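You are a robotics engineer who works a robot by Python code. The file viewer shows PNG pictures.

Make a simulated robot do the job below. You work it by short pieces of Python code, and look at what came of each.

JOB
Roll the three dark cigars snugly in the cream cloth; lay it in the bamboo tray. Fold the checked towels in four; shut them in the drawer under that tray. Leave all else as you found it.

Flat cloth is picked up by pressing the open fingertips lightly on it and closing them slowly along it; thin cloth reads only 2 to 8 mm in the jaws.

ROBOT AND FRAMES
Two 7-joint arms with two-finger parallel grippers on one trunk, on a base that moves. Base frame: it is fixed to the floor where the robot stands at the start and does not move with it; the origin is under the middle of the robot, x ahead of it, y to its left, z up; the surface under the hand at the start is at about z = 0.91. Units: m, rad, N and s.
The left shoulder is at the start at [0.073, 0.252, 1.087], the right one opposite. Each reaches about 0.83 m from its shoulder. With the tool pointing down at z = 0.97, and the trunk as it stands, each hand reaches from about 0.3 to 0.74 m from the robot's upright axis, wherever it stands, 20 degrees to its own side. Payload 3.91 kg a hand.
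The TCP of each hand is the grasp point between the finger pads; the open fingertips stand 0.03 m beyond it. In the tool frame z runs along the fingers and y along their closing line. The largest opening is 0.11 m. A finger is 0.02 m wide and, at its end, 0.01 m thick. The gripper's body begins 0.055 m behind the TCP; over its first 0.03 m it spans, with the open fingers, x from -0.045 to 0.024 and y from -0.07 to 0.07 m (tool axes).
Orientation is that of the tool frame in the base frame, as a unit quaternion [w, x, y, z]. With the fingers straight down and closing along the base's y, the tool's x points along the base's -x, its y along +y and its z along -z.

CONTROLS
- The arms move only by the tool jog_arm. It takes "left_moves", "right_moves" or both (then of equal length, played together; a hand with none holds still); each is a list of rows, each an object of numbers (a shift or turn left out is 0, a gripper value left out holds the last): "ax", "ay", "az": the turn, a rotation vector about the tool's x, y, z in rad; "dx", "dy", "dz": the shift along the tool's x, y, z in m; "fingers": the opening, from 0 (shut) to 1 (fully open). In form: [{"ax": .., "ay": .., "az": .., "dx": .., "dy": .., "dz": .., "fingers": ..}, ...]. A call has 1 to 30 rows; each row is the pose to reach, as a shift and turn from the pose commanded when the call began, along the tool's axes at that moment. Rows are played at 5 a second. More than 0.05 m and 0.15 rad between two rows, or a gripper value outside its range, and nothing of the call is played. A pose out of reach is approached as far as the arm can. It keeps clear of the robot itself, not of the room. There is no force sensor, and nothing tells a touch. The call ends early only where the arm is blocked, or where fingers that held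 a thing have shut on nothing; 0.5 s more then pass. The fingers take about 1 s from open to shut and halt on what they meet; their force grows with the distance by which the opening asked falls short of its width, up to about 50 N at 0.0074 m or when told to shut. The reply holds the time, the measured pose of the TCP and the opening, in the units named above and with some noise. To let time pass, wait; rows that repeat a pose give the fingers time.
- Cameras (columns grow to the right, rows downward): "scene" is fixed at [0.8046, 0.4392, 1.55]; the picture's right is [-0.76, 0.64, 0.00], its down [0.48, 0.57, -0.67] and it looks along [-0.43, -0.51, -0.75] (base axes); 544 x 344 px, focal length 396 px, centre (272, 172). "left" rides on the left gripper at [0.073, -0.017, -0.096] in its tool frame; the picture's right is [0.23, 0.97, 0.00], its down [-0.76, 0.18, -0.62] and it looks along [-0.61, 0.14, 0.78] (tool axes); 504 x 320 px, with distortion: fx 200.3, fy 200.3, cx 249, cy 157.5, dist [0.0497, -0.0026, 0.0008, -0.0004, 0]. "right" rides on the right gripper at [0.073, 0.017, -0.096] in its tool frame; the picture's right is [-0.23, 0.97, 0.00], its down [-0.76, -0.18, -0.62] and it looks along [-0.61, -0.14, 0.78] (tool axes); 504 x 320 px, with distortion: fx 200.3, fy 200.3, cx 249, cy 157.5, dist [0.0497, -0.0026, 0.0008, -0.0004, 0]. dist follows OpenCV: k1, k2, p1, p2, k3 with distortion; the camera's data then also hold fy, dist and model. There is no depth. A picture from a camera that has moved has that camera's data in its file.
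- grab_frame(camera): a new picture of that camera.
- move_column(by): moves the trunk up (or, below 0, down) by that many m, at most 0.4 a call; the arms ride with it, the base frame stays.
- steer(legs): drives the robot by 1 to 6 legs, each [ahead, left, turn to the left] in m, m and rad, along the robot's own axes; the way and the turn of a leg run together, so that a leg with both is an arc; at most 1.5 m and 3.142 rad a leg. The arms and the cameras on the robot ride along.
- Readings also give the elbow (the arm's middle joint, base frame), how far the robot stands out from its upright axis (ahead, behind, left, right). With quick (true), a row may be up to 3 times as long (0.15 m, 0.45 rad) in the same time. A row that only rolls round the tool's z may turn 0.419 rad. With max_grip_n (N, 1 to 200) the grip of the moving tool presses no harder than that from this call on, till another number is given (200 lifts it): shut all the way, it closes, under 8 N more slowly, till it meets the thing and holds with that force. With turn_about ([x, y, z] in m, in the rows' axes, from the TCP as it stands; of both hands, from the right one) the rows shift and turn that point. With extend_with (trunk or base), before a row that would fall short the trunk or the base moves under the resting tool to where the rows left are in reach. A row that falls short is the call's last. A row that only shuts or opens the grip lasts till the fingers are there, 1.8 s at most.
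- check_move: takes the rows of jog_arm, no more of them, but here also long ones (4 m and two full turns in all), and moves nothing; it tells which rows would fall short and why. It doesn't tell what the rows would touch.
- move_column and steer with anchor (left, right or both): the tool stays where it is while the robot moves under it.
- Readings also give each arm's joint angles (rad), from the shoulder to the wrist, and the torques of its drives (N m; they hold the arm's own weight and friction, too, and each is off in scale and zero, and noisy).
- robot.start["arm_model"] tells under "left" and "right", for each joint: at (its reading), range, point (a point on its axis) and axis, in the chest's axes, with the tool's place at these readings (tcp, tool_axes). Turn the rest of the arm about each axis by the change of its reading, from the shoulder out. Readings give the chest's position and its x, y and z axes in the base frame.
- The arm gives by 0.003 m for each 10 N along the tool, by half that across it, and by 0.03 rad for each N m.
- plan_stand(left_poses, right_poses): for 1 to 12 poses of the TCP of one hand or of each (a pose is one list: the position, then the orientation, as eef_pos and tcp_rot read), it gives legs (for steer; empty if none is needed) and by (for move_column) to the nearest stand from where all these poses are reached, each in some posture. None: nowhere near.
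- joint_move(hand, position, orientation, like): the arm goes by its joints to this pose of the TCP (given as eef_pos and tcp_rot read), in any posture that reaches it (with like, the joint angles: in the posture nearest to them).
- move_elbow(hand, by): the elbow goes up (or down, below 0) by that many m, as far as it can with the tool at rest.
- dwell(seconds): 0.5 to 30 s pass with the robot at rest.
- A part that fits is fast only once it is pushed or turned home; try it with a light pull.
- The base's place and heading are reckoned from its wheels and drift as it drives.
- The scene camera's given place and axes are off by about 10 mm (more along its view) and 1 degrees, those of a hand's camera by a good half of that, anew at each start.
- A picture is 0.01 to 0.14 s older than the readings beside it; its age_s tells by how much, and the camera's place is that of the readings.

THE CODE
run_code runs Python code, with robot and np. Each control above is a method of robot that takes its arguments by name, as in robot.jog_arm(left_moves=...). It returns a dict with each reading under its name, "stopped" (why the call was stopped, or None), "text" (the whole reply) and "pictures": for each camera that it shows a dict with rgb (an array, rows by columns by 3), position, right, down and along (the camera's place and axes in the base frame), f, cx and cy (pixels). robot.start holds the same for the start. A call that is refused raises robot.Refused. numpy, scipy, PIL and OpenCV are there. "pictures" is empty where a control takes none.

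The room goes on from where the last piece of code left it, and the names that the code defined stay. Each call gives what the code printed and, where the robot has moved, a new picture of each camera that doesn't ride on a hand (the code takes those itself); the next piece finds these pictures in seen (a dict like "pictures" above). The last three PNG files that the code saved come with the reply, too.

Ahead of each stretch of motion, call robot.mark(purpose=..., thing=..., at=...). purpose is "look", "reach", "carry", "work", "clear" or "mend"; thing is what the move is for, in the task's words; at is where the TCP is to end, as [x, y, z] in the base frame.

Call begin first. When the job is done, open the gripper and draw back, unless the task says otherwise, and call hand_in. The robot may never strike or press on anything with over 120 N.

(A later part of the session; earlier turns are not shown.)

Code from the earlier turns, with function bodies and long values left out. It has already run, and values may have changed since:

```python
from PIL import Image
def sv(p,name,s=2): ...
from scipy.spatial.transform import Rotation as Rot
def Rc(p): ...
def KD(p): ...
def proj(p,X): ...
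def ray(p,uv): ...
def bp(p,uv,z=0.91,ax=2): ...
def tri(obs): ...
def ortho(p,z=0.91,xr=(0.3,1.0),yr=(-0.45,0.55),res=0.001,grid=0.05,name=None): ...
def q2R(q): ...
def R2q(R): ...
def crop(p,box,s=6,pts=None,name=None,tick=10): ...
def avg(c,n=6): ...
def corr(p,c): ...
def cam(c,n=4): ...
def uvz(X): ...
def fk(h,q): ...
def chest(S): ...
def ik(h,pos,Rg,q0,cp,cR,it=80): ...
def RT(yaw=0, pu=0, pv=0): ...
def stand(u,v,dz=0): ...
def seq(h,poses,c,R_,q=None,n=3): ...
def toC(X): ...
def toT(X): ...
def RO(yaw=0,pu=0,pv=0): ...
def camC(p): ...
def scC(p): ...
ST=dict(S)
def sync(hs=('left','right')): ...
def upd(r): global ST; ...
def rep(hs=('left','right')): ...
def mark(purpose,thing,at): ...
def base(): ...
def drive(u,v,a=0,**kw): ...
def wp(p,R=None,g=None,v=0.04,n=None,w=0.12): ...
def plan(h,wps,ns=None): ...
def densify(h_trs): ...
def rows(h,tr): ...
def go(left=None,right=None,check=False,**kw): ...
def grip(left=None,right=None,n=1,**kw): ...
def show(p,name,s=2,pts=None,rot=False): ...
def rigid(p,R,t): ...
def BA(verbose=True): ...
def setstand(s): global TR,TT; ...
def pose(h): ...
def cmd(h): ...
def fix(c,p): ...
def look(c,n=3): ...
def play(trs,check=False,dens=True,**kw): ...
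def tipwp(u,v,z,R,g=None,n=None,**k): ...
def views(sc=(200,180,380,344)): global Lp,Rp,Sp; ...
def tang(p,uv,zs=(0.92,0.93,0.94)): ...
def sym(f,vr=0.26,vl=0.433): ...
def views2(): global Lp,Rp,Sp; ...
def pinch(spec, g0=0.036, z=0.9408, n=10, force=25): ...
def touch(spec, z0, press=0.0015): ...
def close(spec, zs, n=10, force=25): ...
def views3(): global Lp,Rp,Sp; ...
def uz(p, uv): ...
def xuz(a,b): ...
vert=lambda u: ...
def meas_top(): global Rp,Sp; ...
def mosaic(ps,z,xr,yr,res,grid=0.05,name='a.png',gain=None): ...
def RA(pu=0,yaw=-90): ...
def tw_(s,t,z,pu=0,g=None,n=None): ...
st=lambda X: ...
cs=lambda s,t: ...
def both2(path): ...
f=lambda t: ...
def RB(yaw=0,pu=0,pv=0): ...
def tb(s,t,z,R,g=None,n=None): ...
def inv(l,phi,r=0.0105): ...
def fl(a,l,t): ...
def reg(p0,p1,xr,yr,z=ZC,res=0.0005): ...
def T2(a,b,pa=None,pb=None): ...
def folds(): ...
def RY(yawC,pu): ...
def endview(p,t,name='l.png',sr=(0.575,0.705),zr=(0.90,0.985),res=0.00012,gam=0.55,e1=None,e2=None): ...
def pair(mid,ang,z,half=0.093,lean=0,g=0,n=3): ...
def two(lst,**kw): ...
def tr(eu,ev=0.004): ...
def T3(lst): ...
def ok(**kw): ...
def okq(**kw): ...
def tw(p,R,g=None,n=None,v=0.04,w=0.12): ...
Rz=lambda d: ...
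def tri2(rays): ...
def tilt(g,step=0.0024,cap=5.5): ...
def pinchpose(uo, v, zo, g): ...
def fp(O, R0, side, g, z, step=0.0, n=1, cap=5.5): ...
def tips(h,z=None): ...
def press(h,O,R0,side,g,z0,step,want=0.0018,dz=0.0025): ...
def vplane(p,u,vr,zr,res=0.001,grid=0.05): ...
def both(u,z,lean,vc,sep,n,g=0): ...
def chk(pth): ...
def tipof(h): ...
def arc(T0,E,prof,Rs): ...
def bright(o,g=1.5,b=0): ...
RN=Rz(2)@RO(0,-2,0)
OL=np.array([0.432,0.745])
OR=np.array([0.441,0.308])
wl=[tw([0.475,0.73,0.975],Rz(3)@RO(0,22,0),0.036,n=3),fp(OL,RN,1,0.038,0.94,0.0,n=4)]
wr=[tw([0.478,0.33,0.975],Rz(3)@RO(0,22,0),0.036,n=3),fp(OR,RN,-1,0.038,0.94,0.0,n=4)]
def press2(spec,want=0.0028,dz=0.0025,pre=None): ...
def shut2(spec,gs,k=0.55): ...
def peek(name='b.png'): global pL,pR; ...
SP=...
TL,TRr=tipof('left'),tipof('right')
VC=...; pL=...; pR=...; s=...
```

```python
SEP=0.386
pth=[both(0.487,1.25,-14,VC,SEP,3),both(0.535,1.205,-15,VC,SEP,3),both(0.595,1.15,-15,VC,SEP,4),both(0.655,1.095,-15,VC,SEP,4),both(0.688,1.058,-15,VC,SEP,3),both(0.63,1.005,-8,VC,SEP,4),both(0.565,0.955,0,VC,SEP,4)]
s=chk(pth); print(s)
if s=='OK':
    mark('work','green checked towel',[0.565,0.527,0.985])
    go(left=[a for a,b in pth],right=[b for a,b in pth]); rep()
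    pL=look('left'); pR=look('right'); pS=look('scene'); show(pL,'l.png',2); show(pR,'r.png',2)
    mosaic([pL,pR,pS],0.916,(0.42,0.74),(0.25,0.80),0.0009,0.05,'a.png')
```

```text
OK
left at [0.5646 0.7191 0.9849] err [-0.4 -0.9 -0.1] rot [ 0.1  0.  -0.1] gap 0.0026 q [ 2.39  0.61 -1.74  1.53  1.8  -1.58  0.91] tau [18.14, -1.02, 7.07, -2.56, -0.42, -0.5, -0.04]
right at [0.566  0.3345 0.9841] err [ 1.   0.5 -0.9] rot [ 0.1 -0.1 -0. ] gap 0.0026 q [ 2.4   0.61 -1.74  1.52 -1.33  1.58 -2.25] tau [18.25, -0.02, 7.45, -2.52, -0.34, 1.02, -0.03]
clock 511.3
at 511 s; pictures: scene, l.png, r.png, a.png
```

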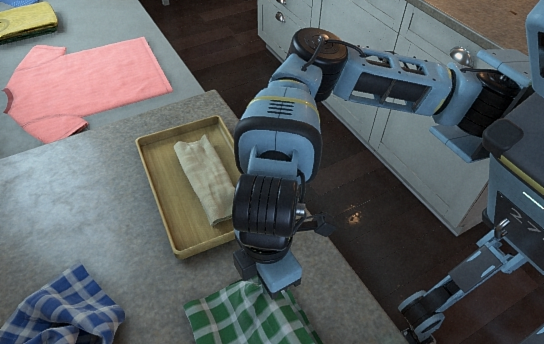

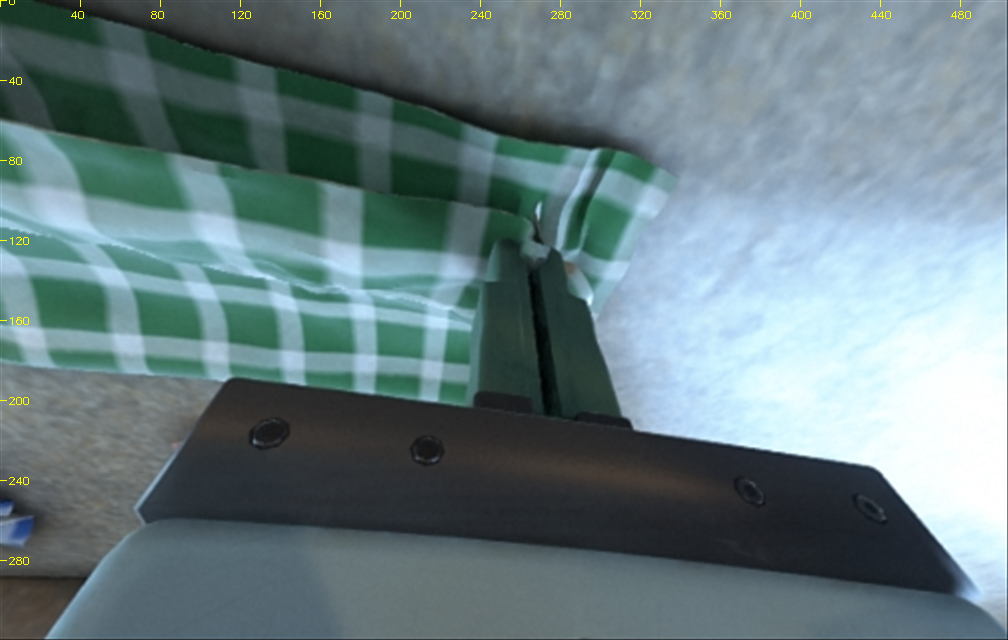

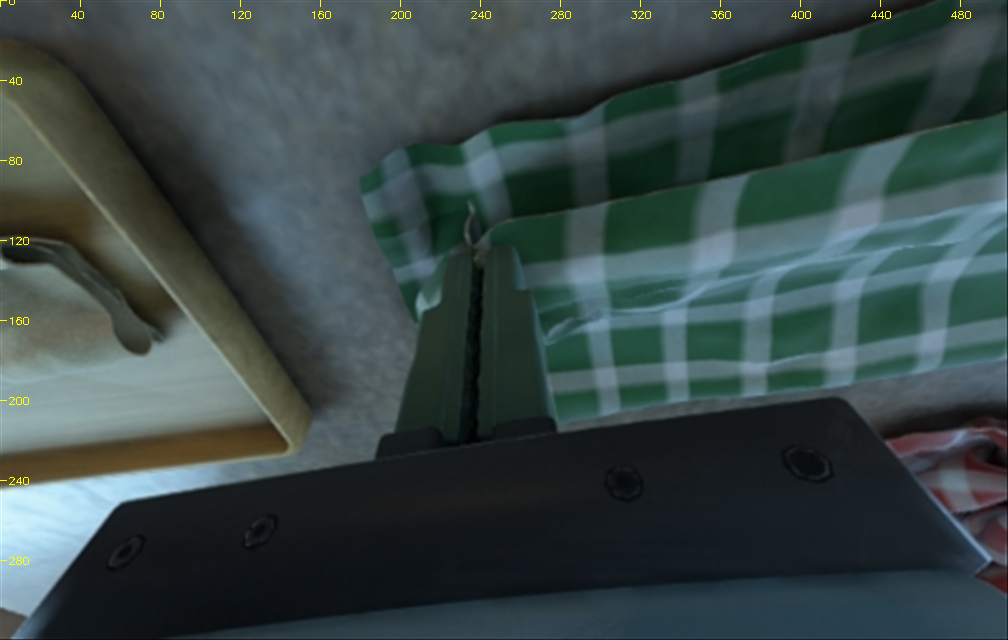

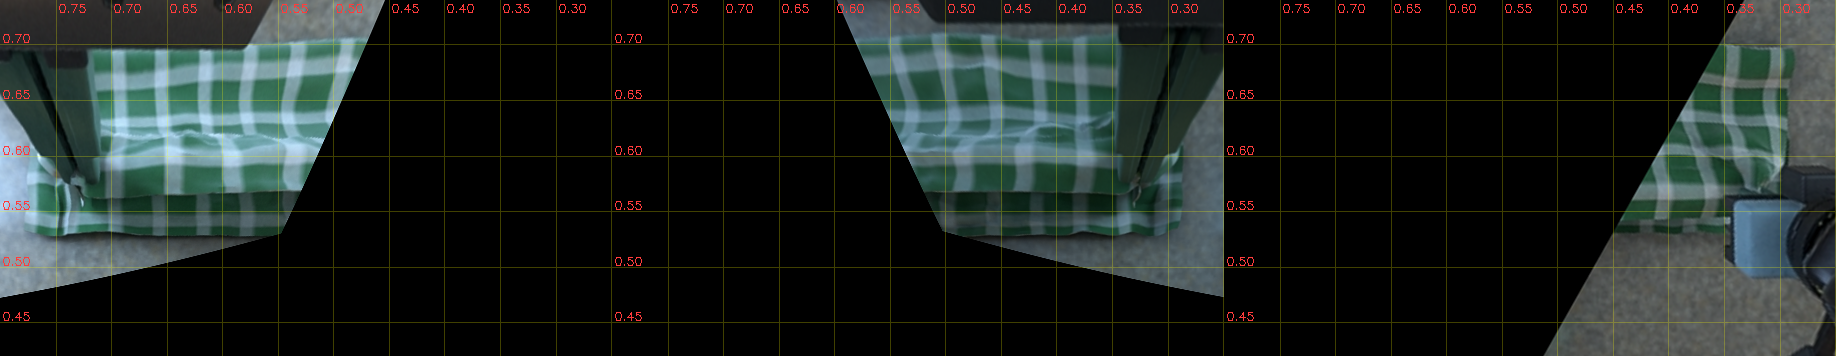

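```python
def setdown(uL,vL,uR,vR,zl,zr,tilt_=24,lean=0,yaw=0,inw=0.008):
    W={}
    for h,u,v,z,sd in (('left',uL,vL,zl,1),('right',uR,vR,zr,-1)):
        Rr=lambda t: Rz(yaw)@RO(0,lean,-sd*t)
        W[h]=[tw([u+0.004,v,z+0.028],Rr(tilt_),0,n=4),tw([u,v-sd*inw*0.7,z+0.008],Rr(tilt_),0,n=3),tw([u,v-sd*inw,z+0.003],Rr(tilt_*0.4),0,n=2),fp((u,v-sd*inw),Rr(0),sd,0,z+0.001,n=2)]
    return W
W=setdown(0.543,0.724,0.543,0.339,0.9125,0.9145)
s=okq(**W); print(s)
if s=='OK':
    mark('work','green checked towel',[0.543,0.532,0.945])
    go(**W); rep(); peek()
```

```text
OK
left at [0.5428 0.7153 0.9436] err [-0.2 -0.7  0.1] rot [-0.   0.2 -0. ] gap 0.0026 q [ 2.35  0.65 -1.78  1.66  1.76 -1.5   0.98] tau [18.06, -1.49, 7.92, -1.05, -0.07, 0.06, 0.02]
right at [0.5444 0.3475 0.9451] err [ 1.4  0.5 -0.4] rot [ 0.  -0.3  0.2] gap 0.0023 q [ 2.35  0.63 -1.76  1.64 -1.38  1.51 -2.15] tau [18.34, -1.11, 7.4, -2.01, 0.04, 0.2, 0.04]
clock 514.1
at 514 s; pictures: scene, b.png
```

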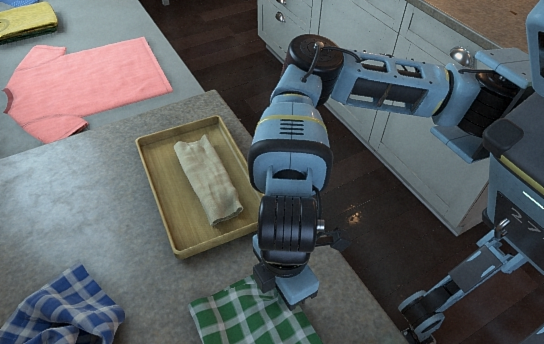

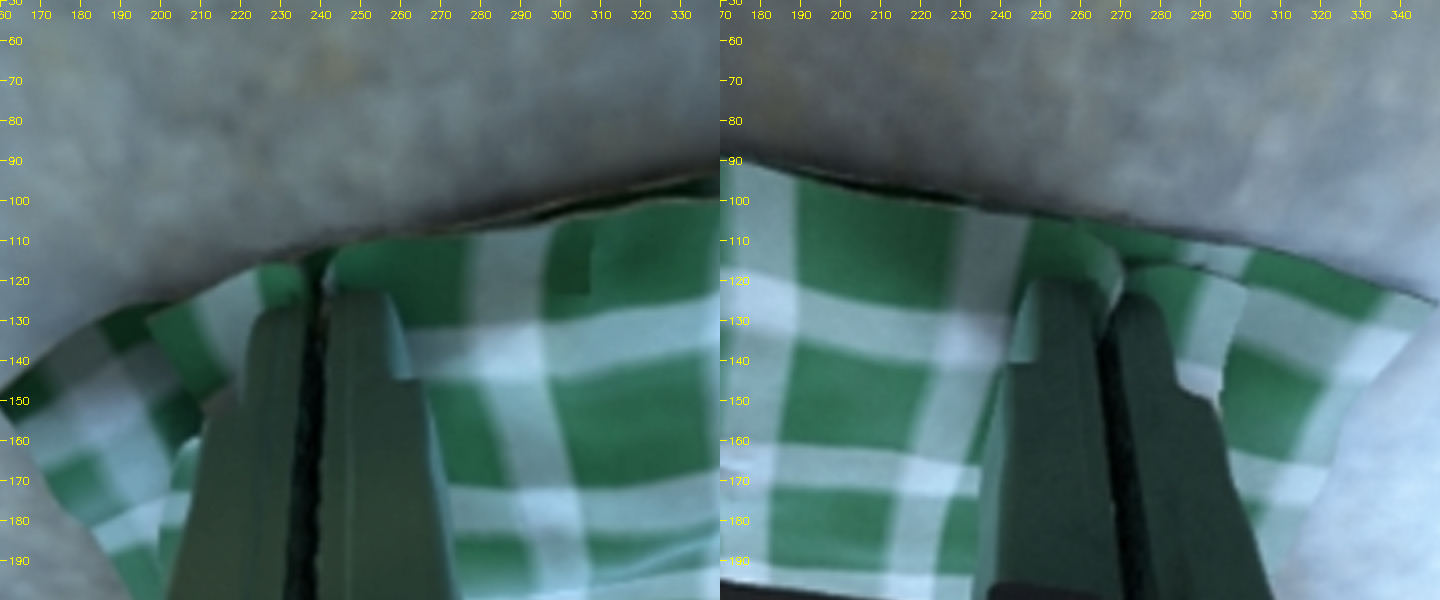

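```python
R0=RO(0,0,0)
mark('clear','green checked towel',[0.55,0.532,1.08])
gs=(0.006,0.013,0.02,0.027)
wl=[fp((0.543,0.716+g*1.15),R0,1,g,0.9132,0.0003) for g in gs]+[tw([0.543,0.735,0.945],R0,0.03,n=2),tw([0.55,0.75,1.05],RO(0,2,0),0.04,n=3)]
wr=[fp((0.543,0.347-g*1.15),R0,-1,g,0.915,0.0003) for g in gs]+[tw([0.543,0.328,0.945],R0,0.03,n=2),tw([0.55,0.36,1.05],RO(0,2,0),0.04,n=3)]
go(left=wl,right=wr)
pL=look('left'); pR=look('right'); pS=look('scene'); show(pL,'l.png',2); show(pR,'r.png',2)
mosaic([pL,pR,pS],0.918,(0.46,0.76),(0.25,0.82),0.0009,0.05,'a.png')
```

```text
at 516 s; pictures: scene, l.png, r.png, a.png
```

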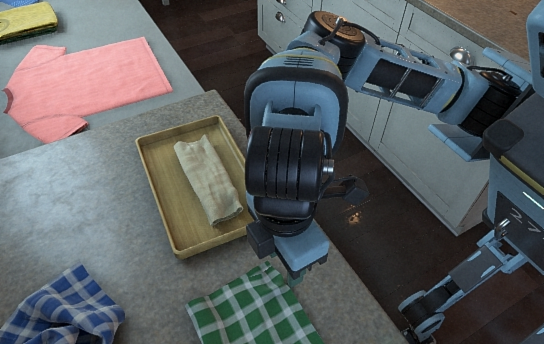

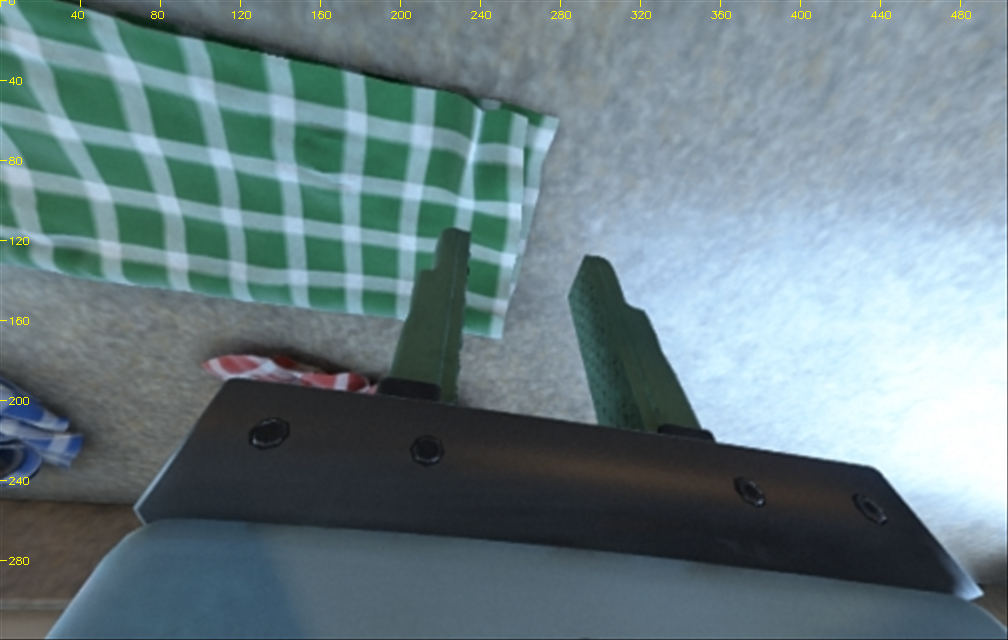

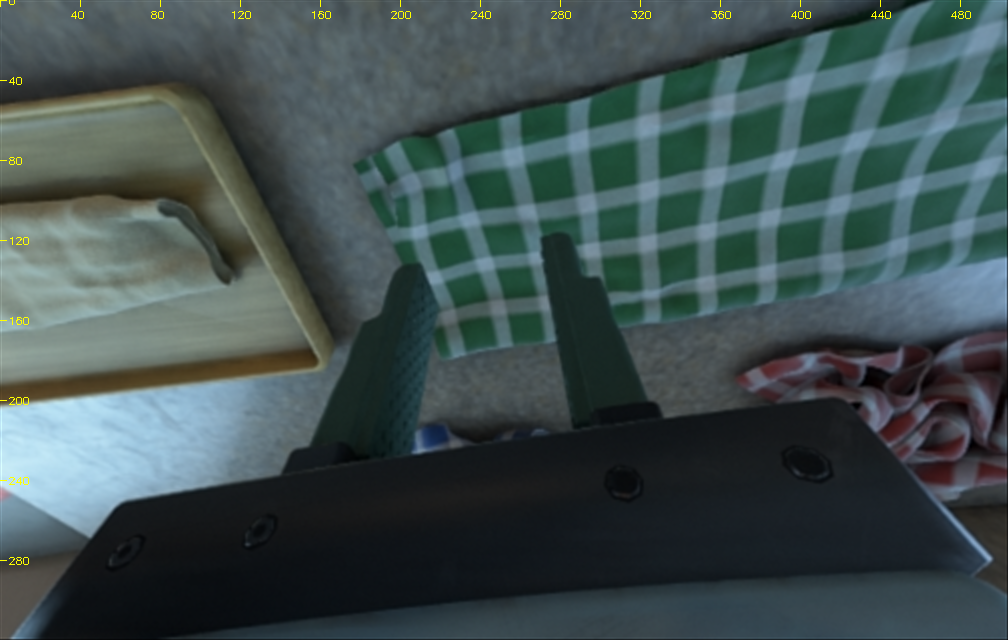

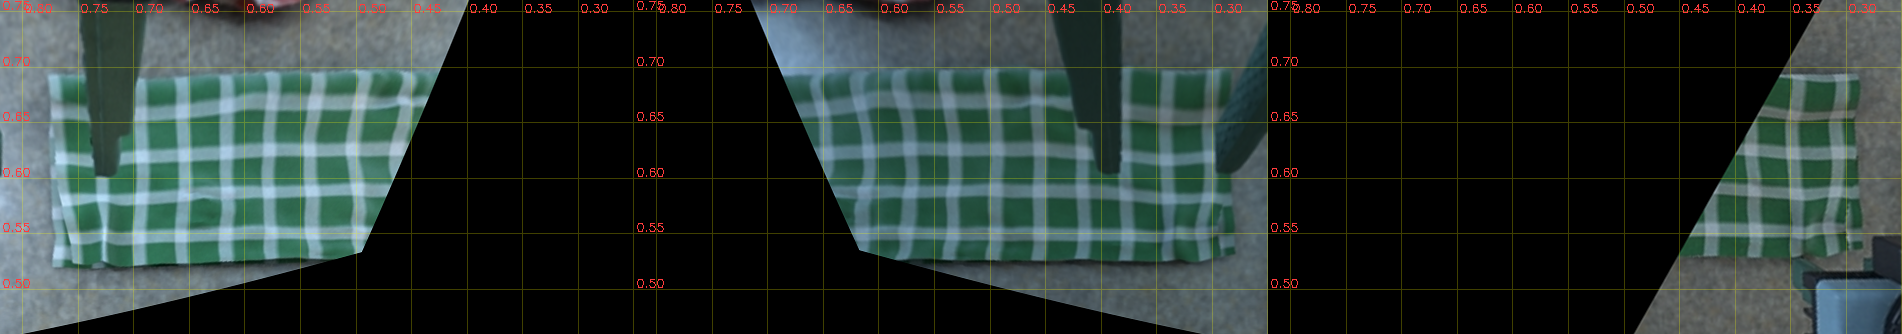

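```python
mark('reach','green checked towel',[0.61,0.53,1.0])
pSa=pS; pLa=pL; pRa=pR
drive(0.07,0.53,0.0)
pL=look('left'); pR=look('right')
print(reg(pLa,pL,(0.60,0.72),(0.80,0.92)), reg(pRa,pR,(0.70,0.77),(0.16,0.28)))
def midspec(un,uf,vn,vf,ln=-25,lf=0,g=0.05):
    return {'left':dict(O=np.array([un,vn+g/2]),R=RO(0,ln,0),side=1,g=g,z=0.9085,step=0.0,k=0.5),'right':dict(O=np.array([uf,vf+g/2]),R=RO(0,lf,0),side=1,g=g,z=0.913,step=0.0,k=0.5)}
def at(s,z,n=4,g=None): return fp(s['O'],s['R'],s['side'],s['g'],z,s['step'],n=n)
for ln,lf in [(-25,0),(-30,0),(-30,-5),(-35,-5),(-20,0)]:
    SP=midspec(0.541,0.684,0.528,0.531,ln,lf)
    print(ln,lf,okq(left=[tw([0.56,0.64,1.0],RO(0,ln*0.8,0),0.05,n=4),at(SP['left'],0.945),at(SP['left'],0.905,2)],right=[tw([0.68,0.46,1.0],RO(0,lf,0),0.05,n=4),at(SP['right'],0.945),at(SP['right'],0.91,2)])[:200])
```

```text
base [ 0.0693  0.5313 -0.0047]
(np.float64(-0.006500000000000001), np.float64(0.015), np.float32(0.09872101)) (np.float64(0.01), np.float64(0.015), np.float32(0.13694277))
-25 0 OK
-30 0 OK
-30 -5 OK
-35 -5 OK
-20 0 OK
at 518 s; pictures: scene
```

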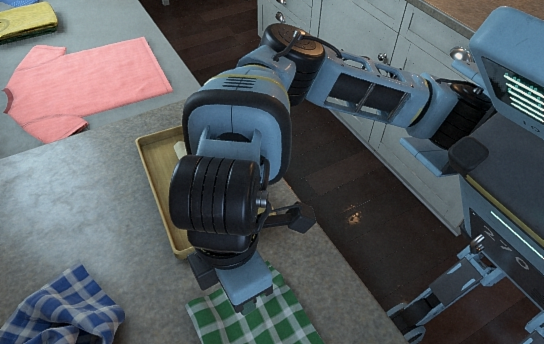

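```python
Ry=lambda d: Rot.from_euler('y',d,degrees=True).as_matrix()
def duo(c,ang,z,half,ln,lf,pitch=0,n=3,g=0):
    e=Rz(ang)[:2,0]; c=np.array(c)
    return tw([*(c-half*e),z],Ry(pitch)@Rz(ang)@RO(0,ln,0),g,n=n),tw([*(c+half*e),z],Ry(pitch)@Rz(ang)@RO(0,lf,0),g,n=n)
SP=midspec(0.541,0.684,0.528,0.531,-25,0)
wl=[tw([0.56,0.64,1.0],RO(0,-20,0),0.05,n=4),at(SP['left'],0.945)]; wr=[tw([0.68,0.46,1.0],RO(0,0,0),0.05,n=4),at(SP['right'],0.945)]
hf=0.0715
pth=[duo((0.61,0.53),0,0.96,hf,-25,0),duo((0.60,0.53),-15,1.08,hf,-25,0),duo((0.62,0.53),-45,1.19,hf,-25,0,-5,4),duo((0.69,0.53),-90,1.19,hf,-25,0,-15,5),duo((0.60,0.53),-90,1.07,hf,-25,0,-8,4),duo((0.47,0.53),-90,0.93,hf,-25,0,0,4)]
print(okq(left=wl+[a for a,b in pth],right=wr+[b for a,b in pth]))
go(left=wl,right=wr); rep()
pL=look('left'); pR=look('right'); show(pL,'l.png',2); show(pR,'r.png',2)
mosaic([pL,pR],0.918,(0.46,0.76),(0.35,0.72),0.0006,0.05,'a.png')
```

```text
OK
left at [0.5273 0.5276 0.977 ] err [-1.  -0.4  0.5] rot [-0.2 -0.2  0.2] gap 0.0502 q [ 2.5   0.24 -1.77  2.    1.45 -1.4   1.77] tau [14.99, 0.99, 7.57, -2.46, -0.49, 0.14, -0.06]
right at [0.6831 0.5311 0.9757] err [-0.9  0.1  0.7] rot [0.1 0.1 0.1] gap 0.0502 q [ 2.32  0.   -1.7   0.91 -1.32  1.6  -2.24] tau [21.53, 2.52, 5.72, -2.03, 0.01, 0.16, 0.13]
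clock 519.9
at 520 s; pictures: scene, l.png, r.png, a.png
```

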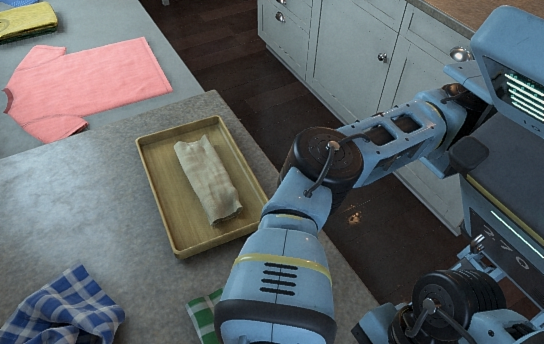

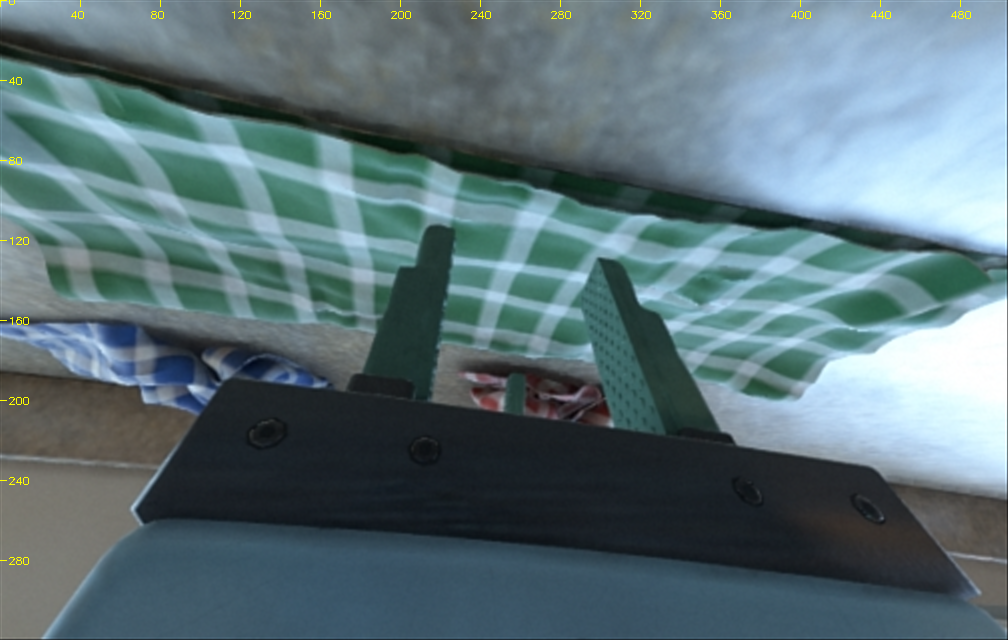

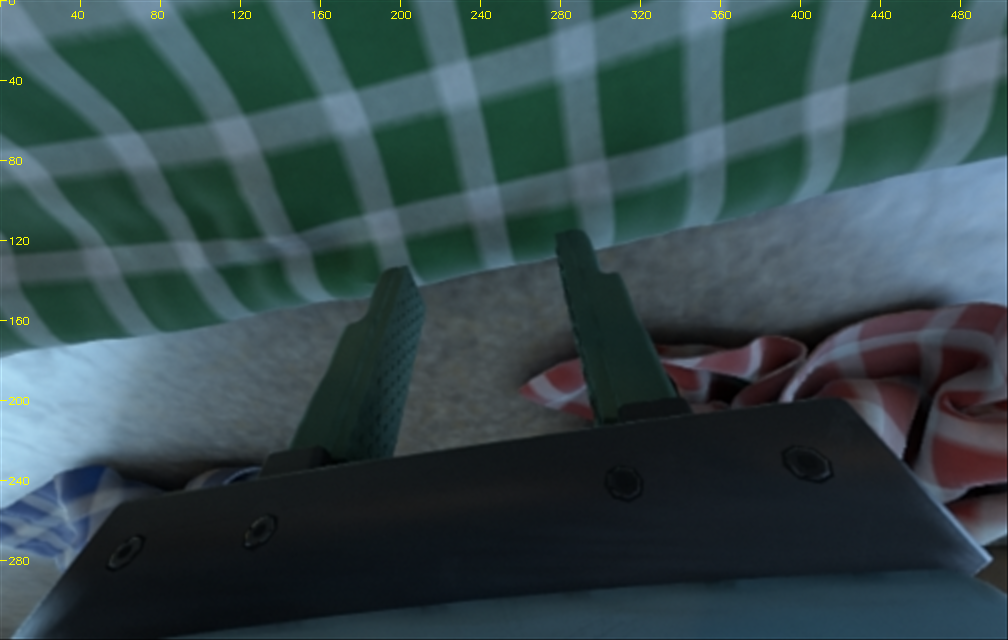

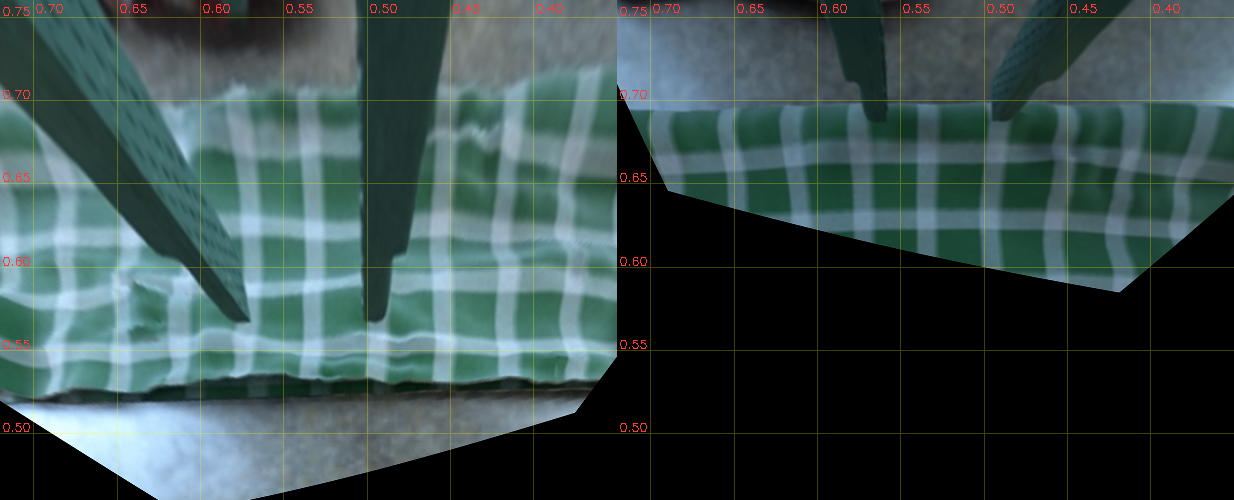

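```python
SP=midspec(0.541,0.684,0.529,0.530,-25,0); SP['left']['z']=0.9095; SP['right']['z']=0.914
mark('work','green checked towel',[0.61,0.53,0.942])
press2(SP,want=0.003)
shut2(SP,[0.044,0.038,0.032,0.026]); peek()
```

```text
left z 0.9095 give 4.0
right z 0.9140 give 1.5
{'left': 0.0252, 'right': 0.0244}
at 523 s; pictures: scene, b.png
```

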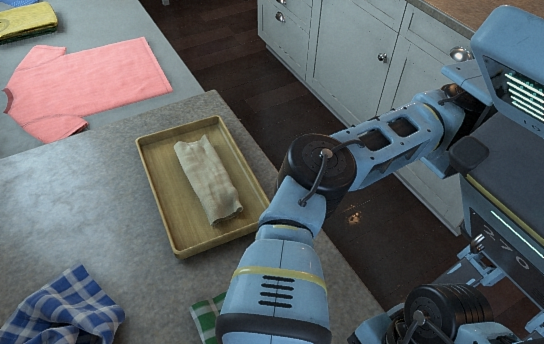

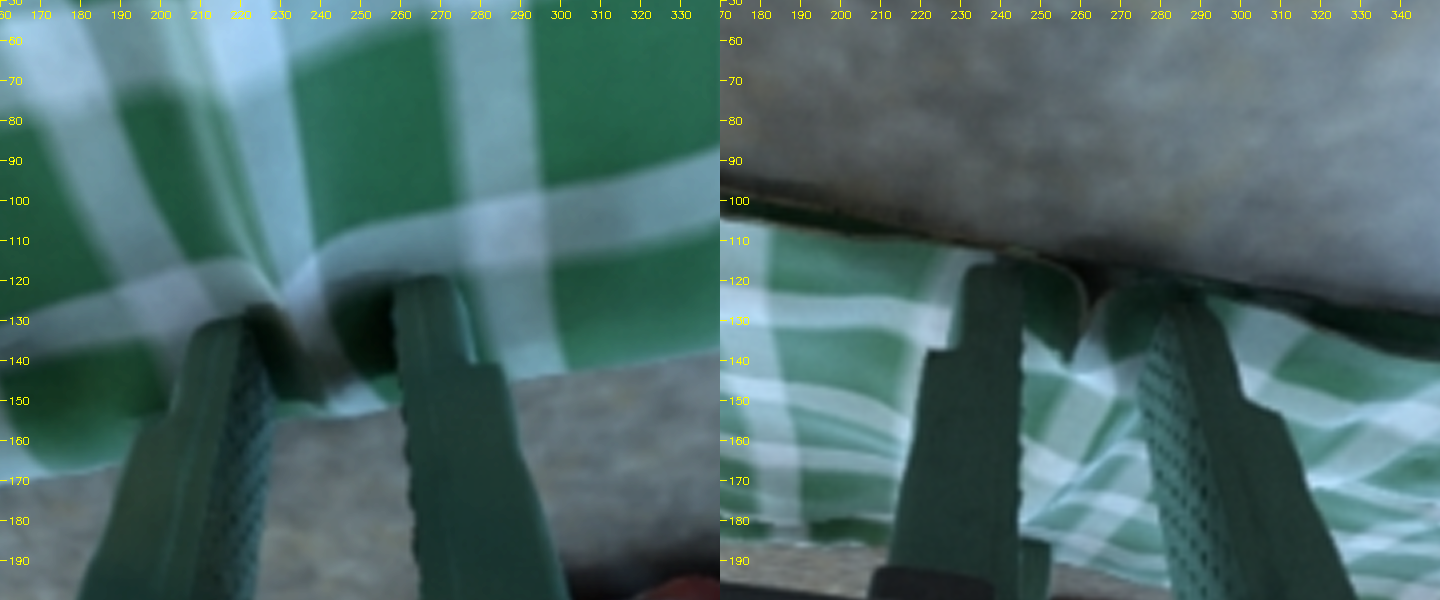

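```python
pL=look('left',8); pR=look('right',8)
Image.fromarray(bright(crop(pL,(215,95,315,160),11),2.2)).save('a.png'); Image.fromarray(bright(crop(pR,(190,100,290,170),10),2.0)).save('c.png'); show(pL,'l.png',2)
```

```text
at 523 s; pictures: a.png, c.png, l.png
```

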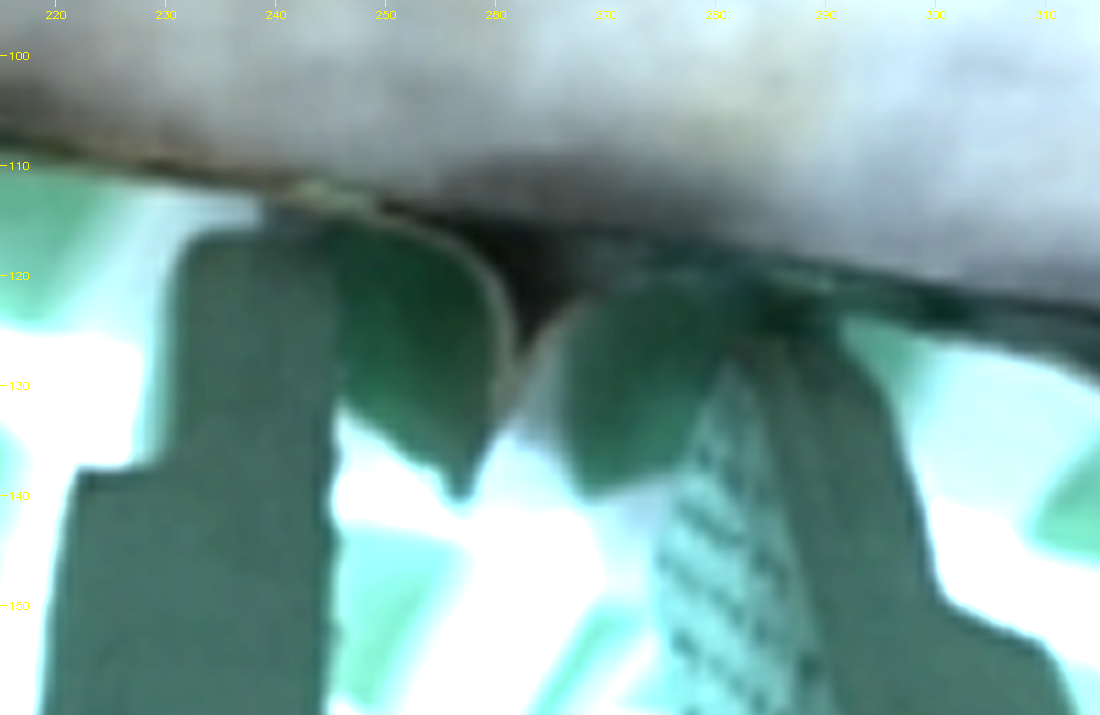

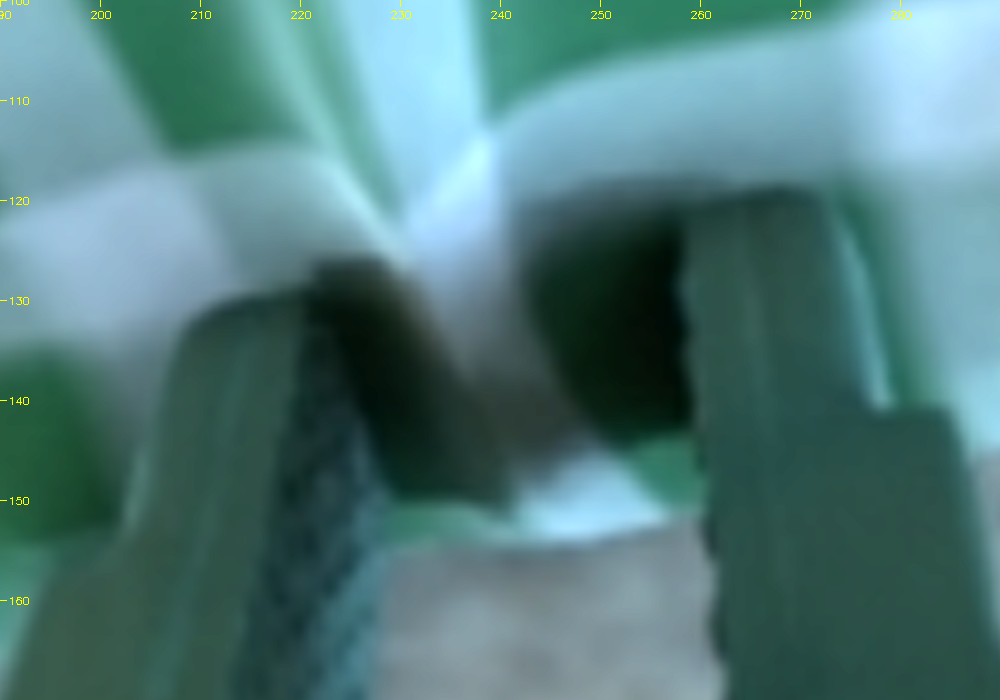

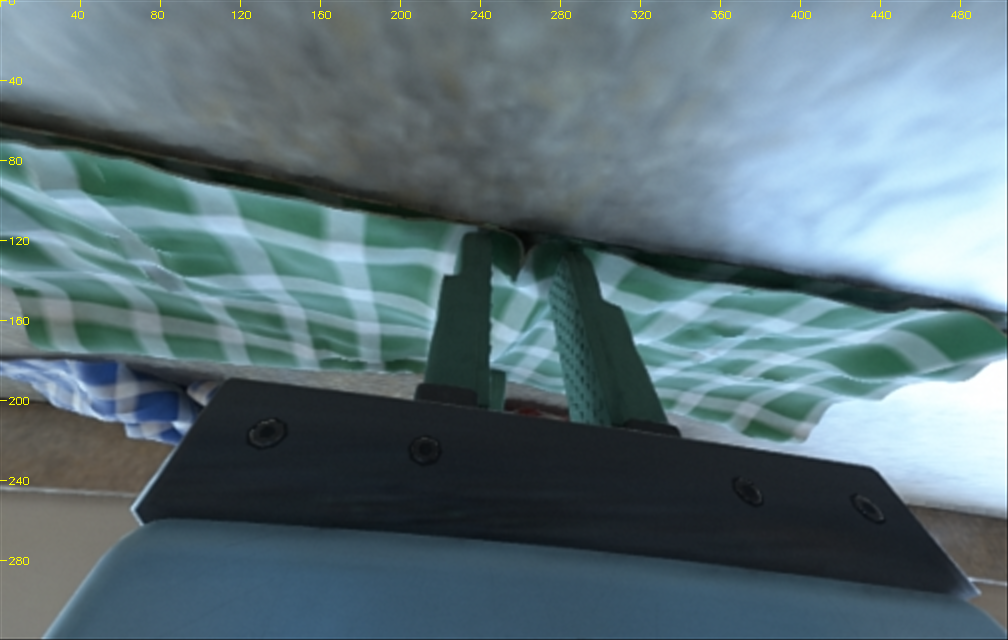

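```python
pS=look('scene',5)
Image.fromarray(np.concatenate([bright(ortho(q,0.916,(0.50,0.73),(0.25,0.42),0.0004,0.02),1.4) for q in (pSa,pS)],1)).save('a.png')
Image.fromarray(bright(ortho(pL,0.914,(0.50,0.56),(0.36,0.76),0.00025,0.02),2.0)).save('b.png'); rep()
```

```text
left at [0.528  0.5284 0.9452] err [-0.3 -0.6  3.2] rot [-0.1 -0.2  0.1] gap 0.0252 q [ 2.45  0.24 -1.81  2.01  1.37 -1.38  1.81] tau [13.48, 0.5, 5.89, -1.6, -0.09, 0.02, -0.01]
right at [0.6827 0.53   0.9444] err [-1.3  0.   1.9] rot [ 0.  -0.1 -0. ] gap 0.0244 q [ 2.27  0.02 -1.72  0.95 -1.35  1.55 -2.22] tau [19.83, 0.93, 4.94, -1.5, 0.1, 0.22, 0.02]
clock 522.8
at 523 s; pictures: a.png, b.png
```

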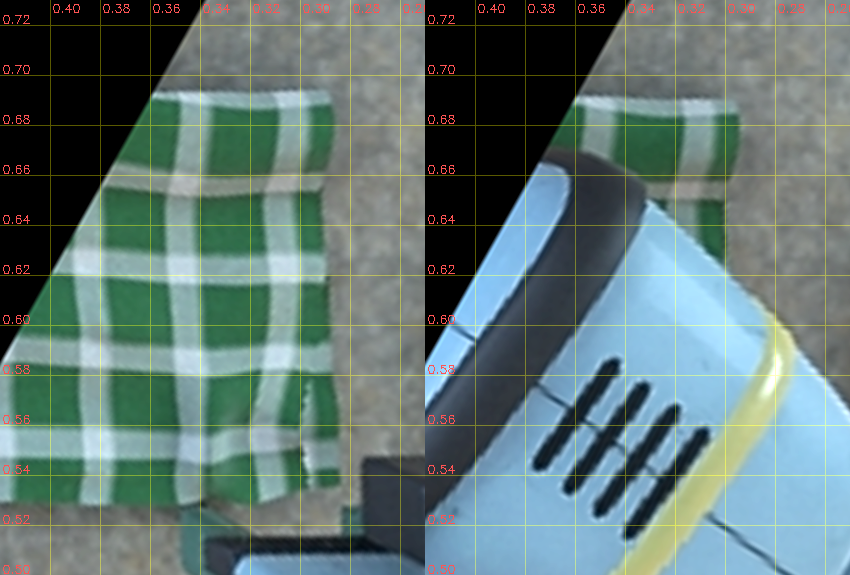

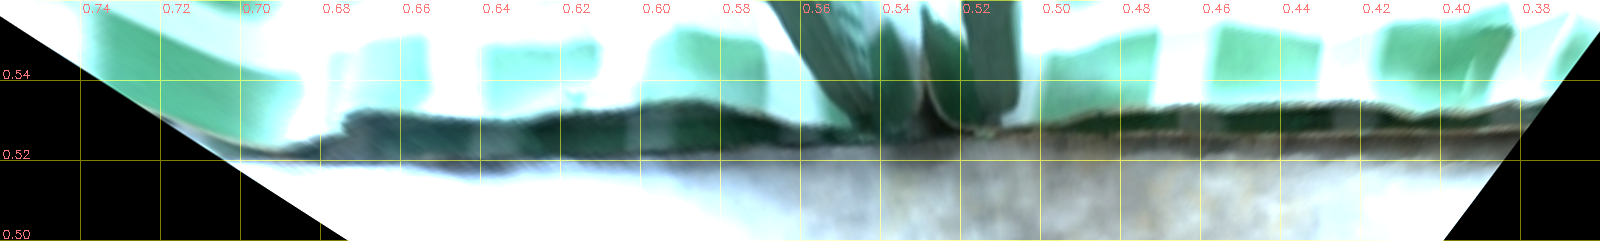

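```python
shut2(SP,[0.019,0.013,0.007,0.0,0.0]); peek(); rep()
```

```text
{'left': 0.0023, 'right': 0.002}
left at [0.5279 0.5284 0.9453] err [-0.4 -0.6  3.3] rot [-0.2  0.  -0.2] gap 0.0023 q [ 2.46  0.24 -1.82  2.01  1.38 -1.36  1.8 ] tau [13.9, 0.49, 5.74, -1.64, -0.13, -0.1, 0.03]
right at [0.6822 0.53   0.9443] err [-1.8  0.   1.8] rot [ 0.  -0.2  0.1] gap 0.002 q [ 2.27  0.02 -1.72  0.96 -1.35  1.55 -2.22] tau [19.85, 1.3, 5.18, -1.2, 0.2, 0.15, -0.03]
clock 525.6
at 526 s; pictures: scene, b.png
```

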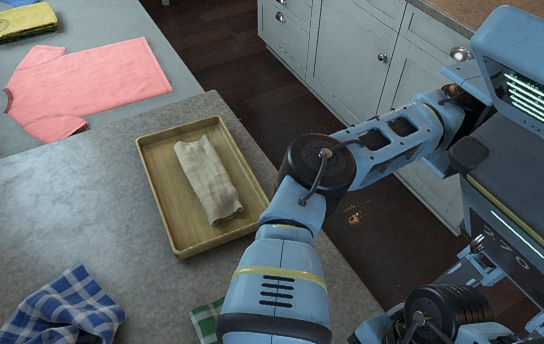

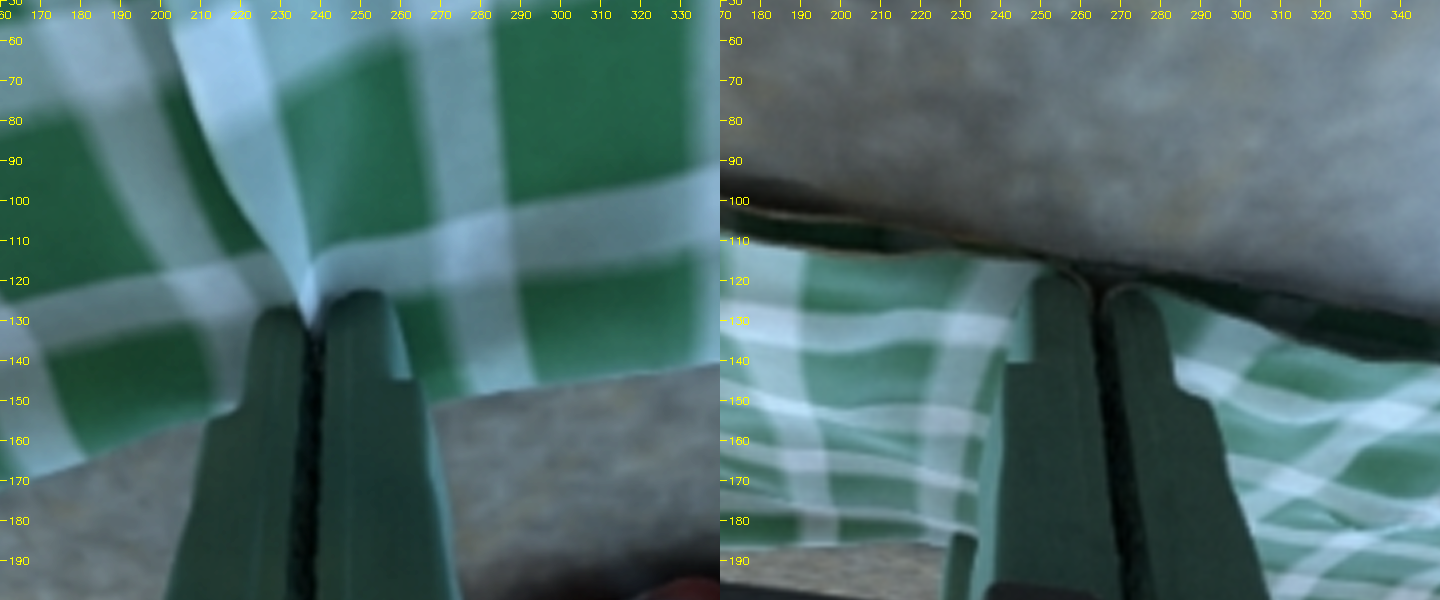

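```python
pL=look('left',10)
Image.fromarray(bright(ortho(pL,0.914,(0.50,0.56),(0.36,0.76),0.00025,0.02),2.5)).save('b.png')
Image.fromarray(bright(crop(pL,(215,95,315,150),12),2.6)).save('a.png'); Image.fromarray(bright(crop(pL,(100,75,450,165),4),2.2)).save('c.png')
```

```text
at 526 s; pictures: b.png, a.png, c.png
```

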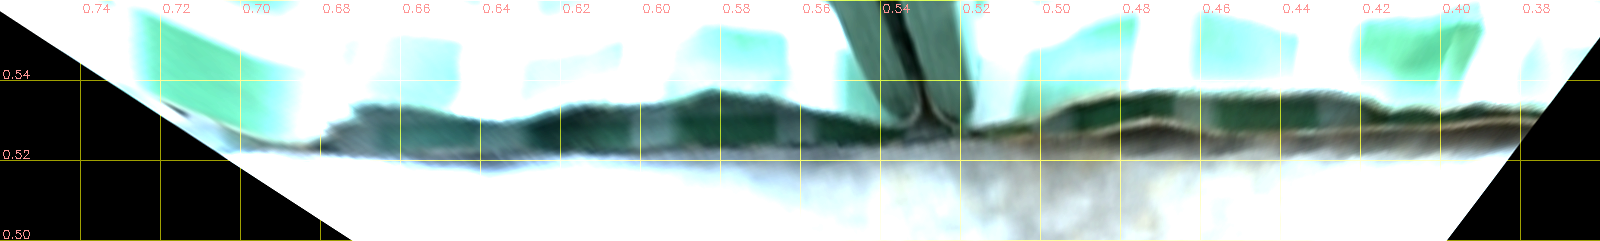

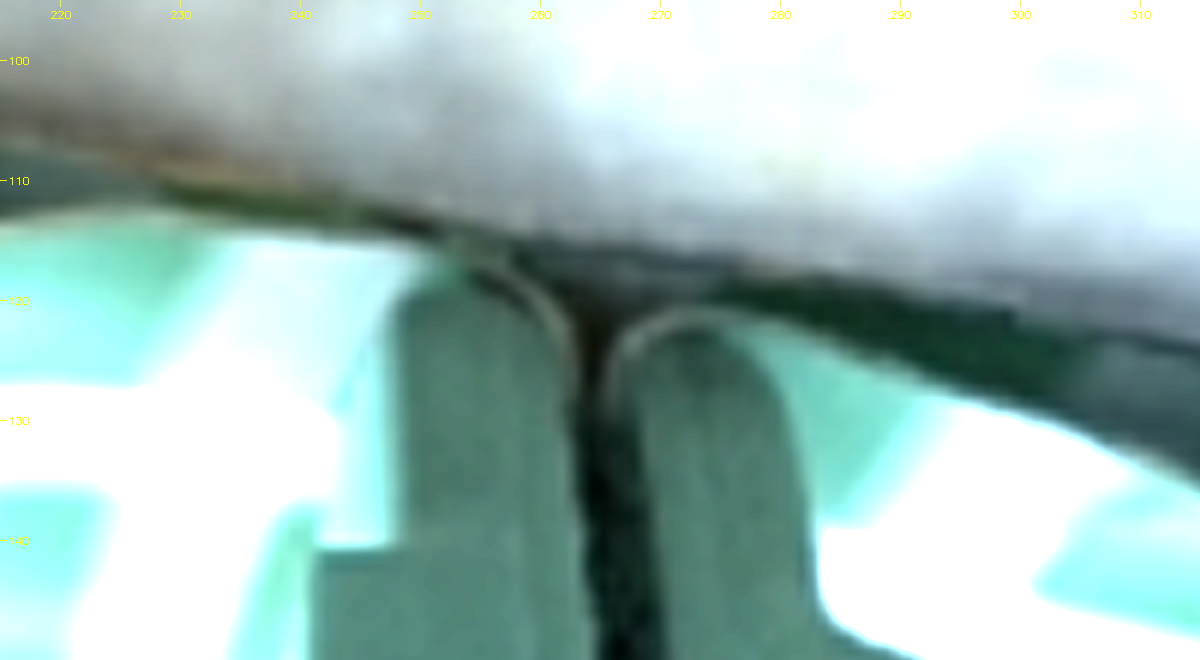

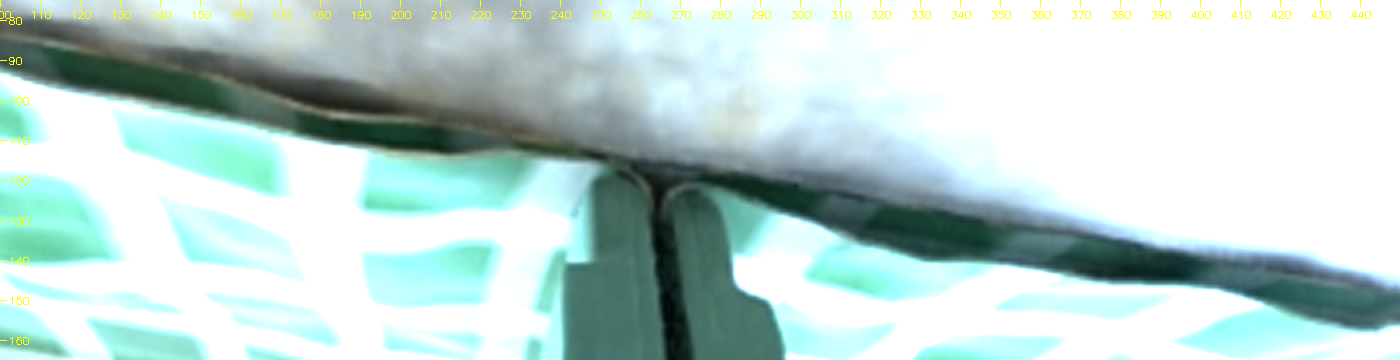

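```python
mark('mend','green checked towel',[0.61,0.53,0.942])
W={}
for h,s in SP.items():
    c=s['O']-np.array([0,0.025])
    W[h]=[fp(c+[0,g/2],s['R'],1,g,s['z']+0.0015,0) for g in (0.012,0.024,0.036,0.048)]+[fp(c+[0,0.03],s['R'],1,0.06,s['z']+0.014,0),fp(c+[0,0.05],s['R'],1,0.10,s['z']+0.014,0,n=2),fp(c+[0,0.05],s['R'],1,0.10,s['z']-0.0012,0,n=3)]
go(**W); rep()
zs_={h:SP[h]['z']-0.0012 for h in SP}
SP=midspec(0.541,0.684,0.529,0.530,-25,0,g=0.10)
for h in SP: SP[h]['z']=zs_[h]
shut2(SP,[0.094,0.088,0.082,0.076,0.07,0.064])
pL=look('left',6); pR=look('right',4)
Image.fromarray(bright(crop(pL,(100,75,450,185),4),1.8)).save('c.png'); Image.fromarray(bright(crop(pR,(100,65,400,200),4),1.6)).save('a.png'); rep()
```

```text
left at [0.5275 0.5288 0.9452] err [-0.8 -0.2  4.4] rot [-0.3 -0.4  0.1] gap 0.0998 q [ 2.45  0.23 -1.81  2.01  1.37 -1.37  1.82] tau [13.06, -1.11, 5.4, -0.63, 0.32, 0.25, 0.06]
right at [0.6827 0.5299 0.9443] err [-1.3 -0.1  3. ] rot [-0.1 -0.4  0.1] gap 0.1003 q [ 2.27  0.02 -1.72  0.96 -1.36  1.55 -2.22] tau [18.2, 0.6, 4.45, -1.77, 0.06, 0.21, 0.15]
clock 533.4
{'left': 0.0641, 'right': 0.0629}
left at [0.5276 0.5283 0.9452] err [-0.7 -0.7  4.4] rot [-0.3 -0.1  0. ] gap 0.0641 q [ 2.45  0.23 -1.81  2.01  1.37 -1.37  1.81] tau [12.28, 0.46, 4.62, -1.18, 0.22, 0.02, -0.04]
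right at [0.6825 0.53   0.9443] err [-1.5 -0.   3. ] rot [-0.1 -0.2 -0. ] gap 0.0629 q [ 2.28  0.02 -1.75  0.95 -1.32  1.53 -2.23] tau [18.92, 1.7, 4.87, -2.03, -0.07, 0.27, 0.0]
clock 541.4
at 541 s; pictures: scene, c.png, a.png
```

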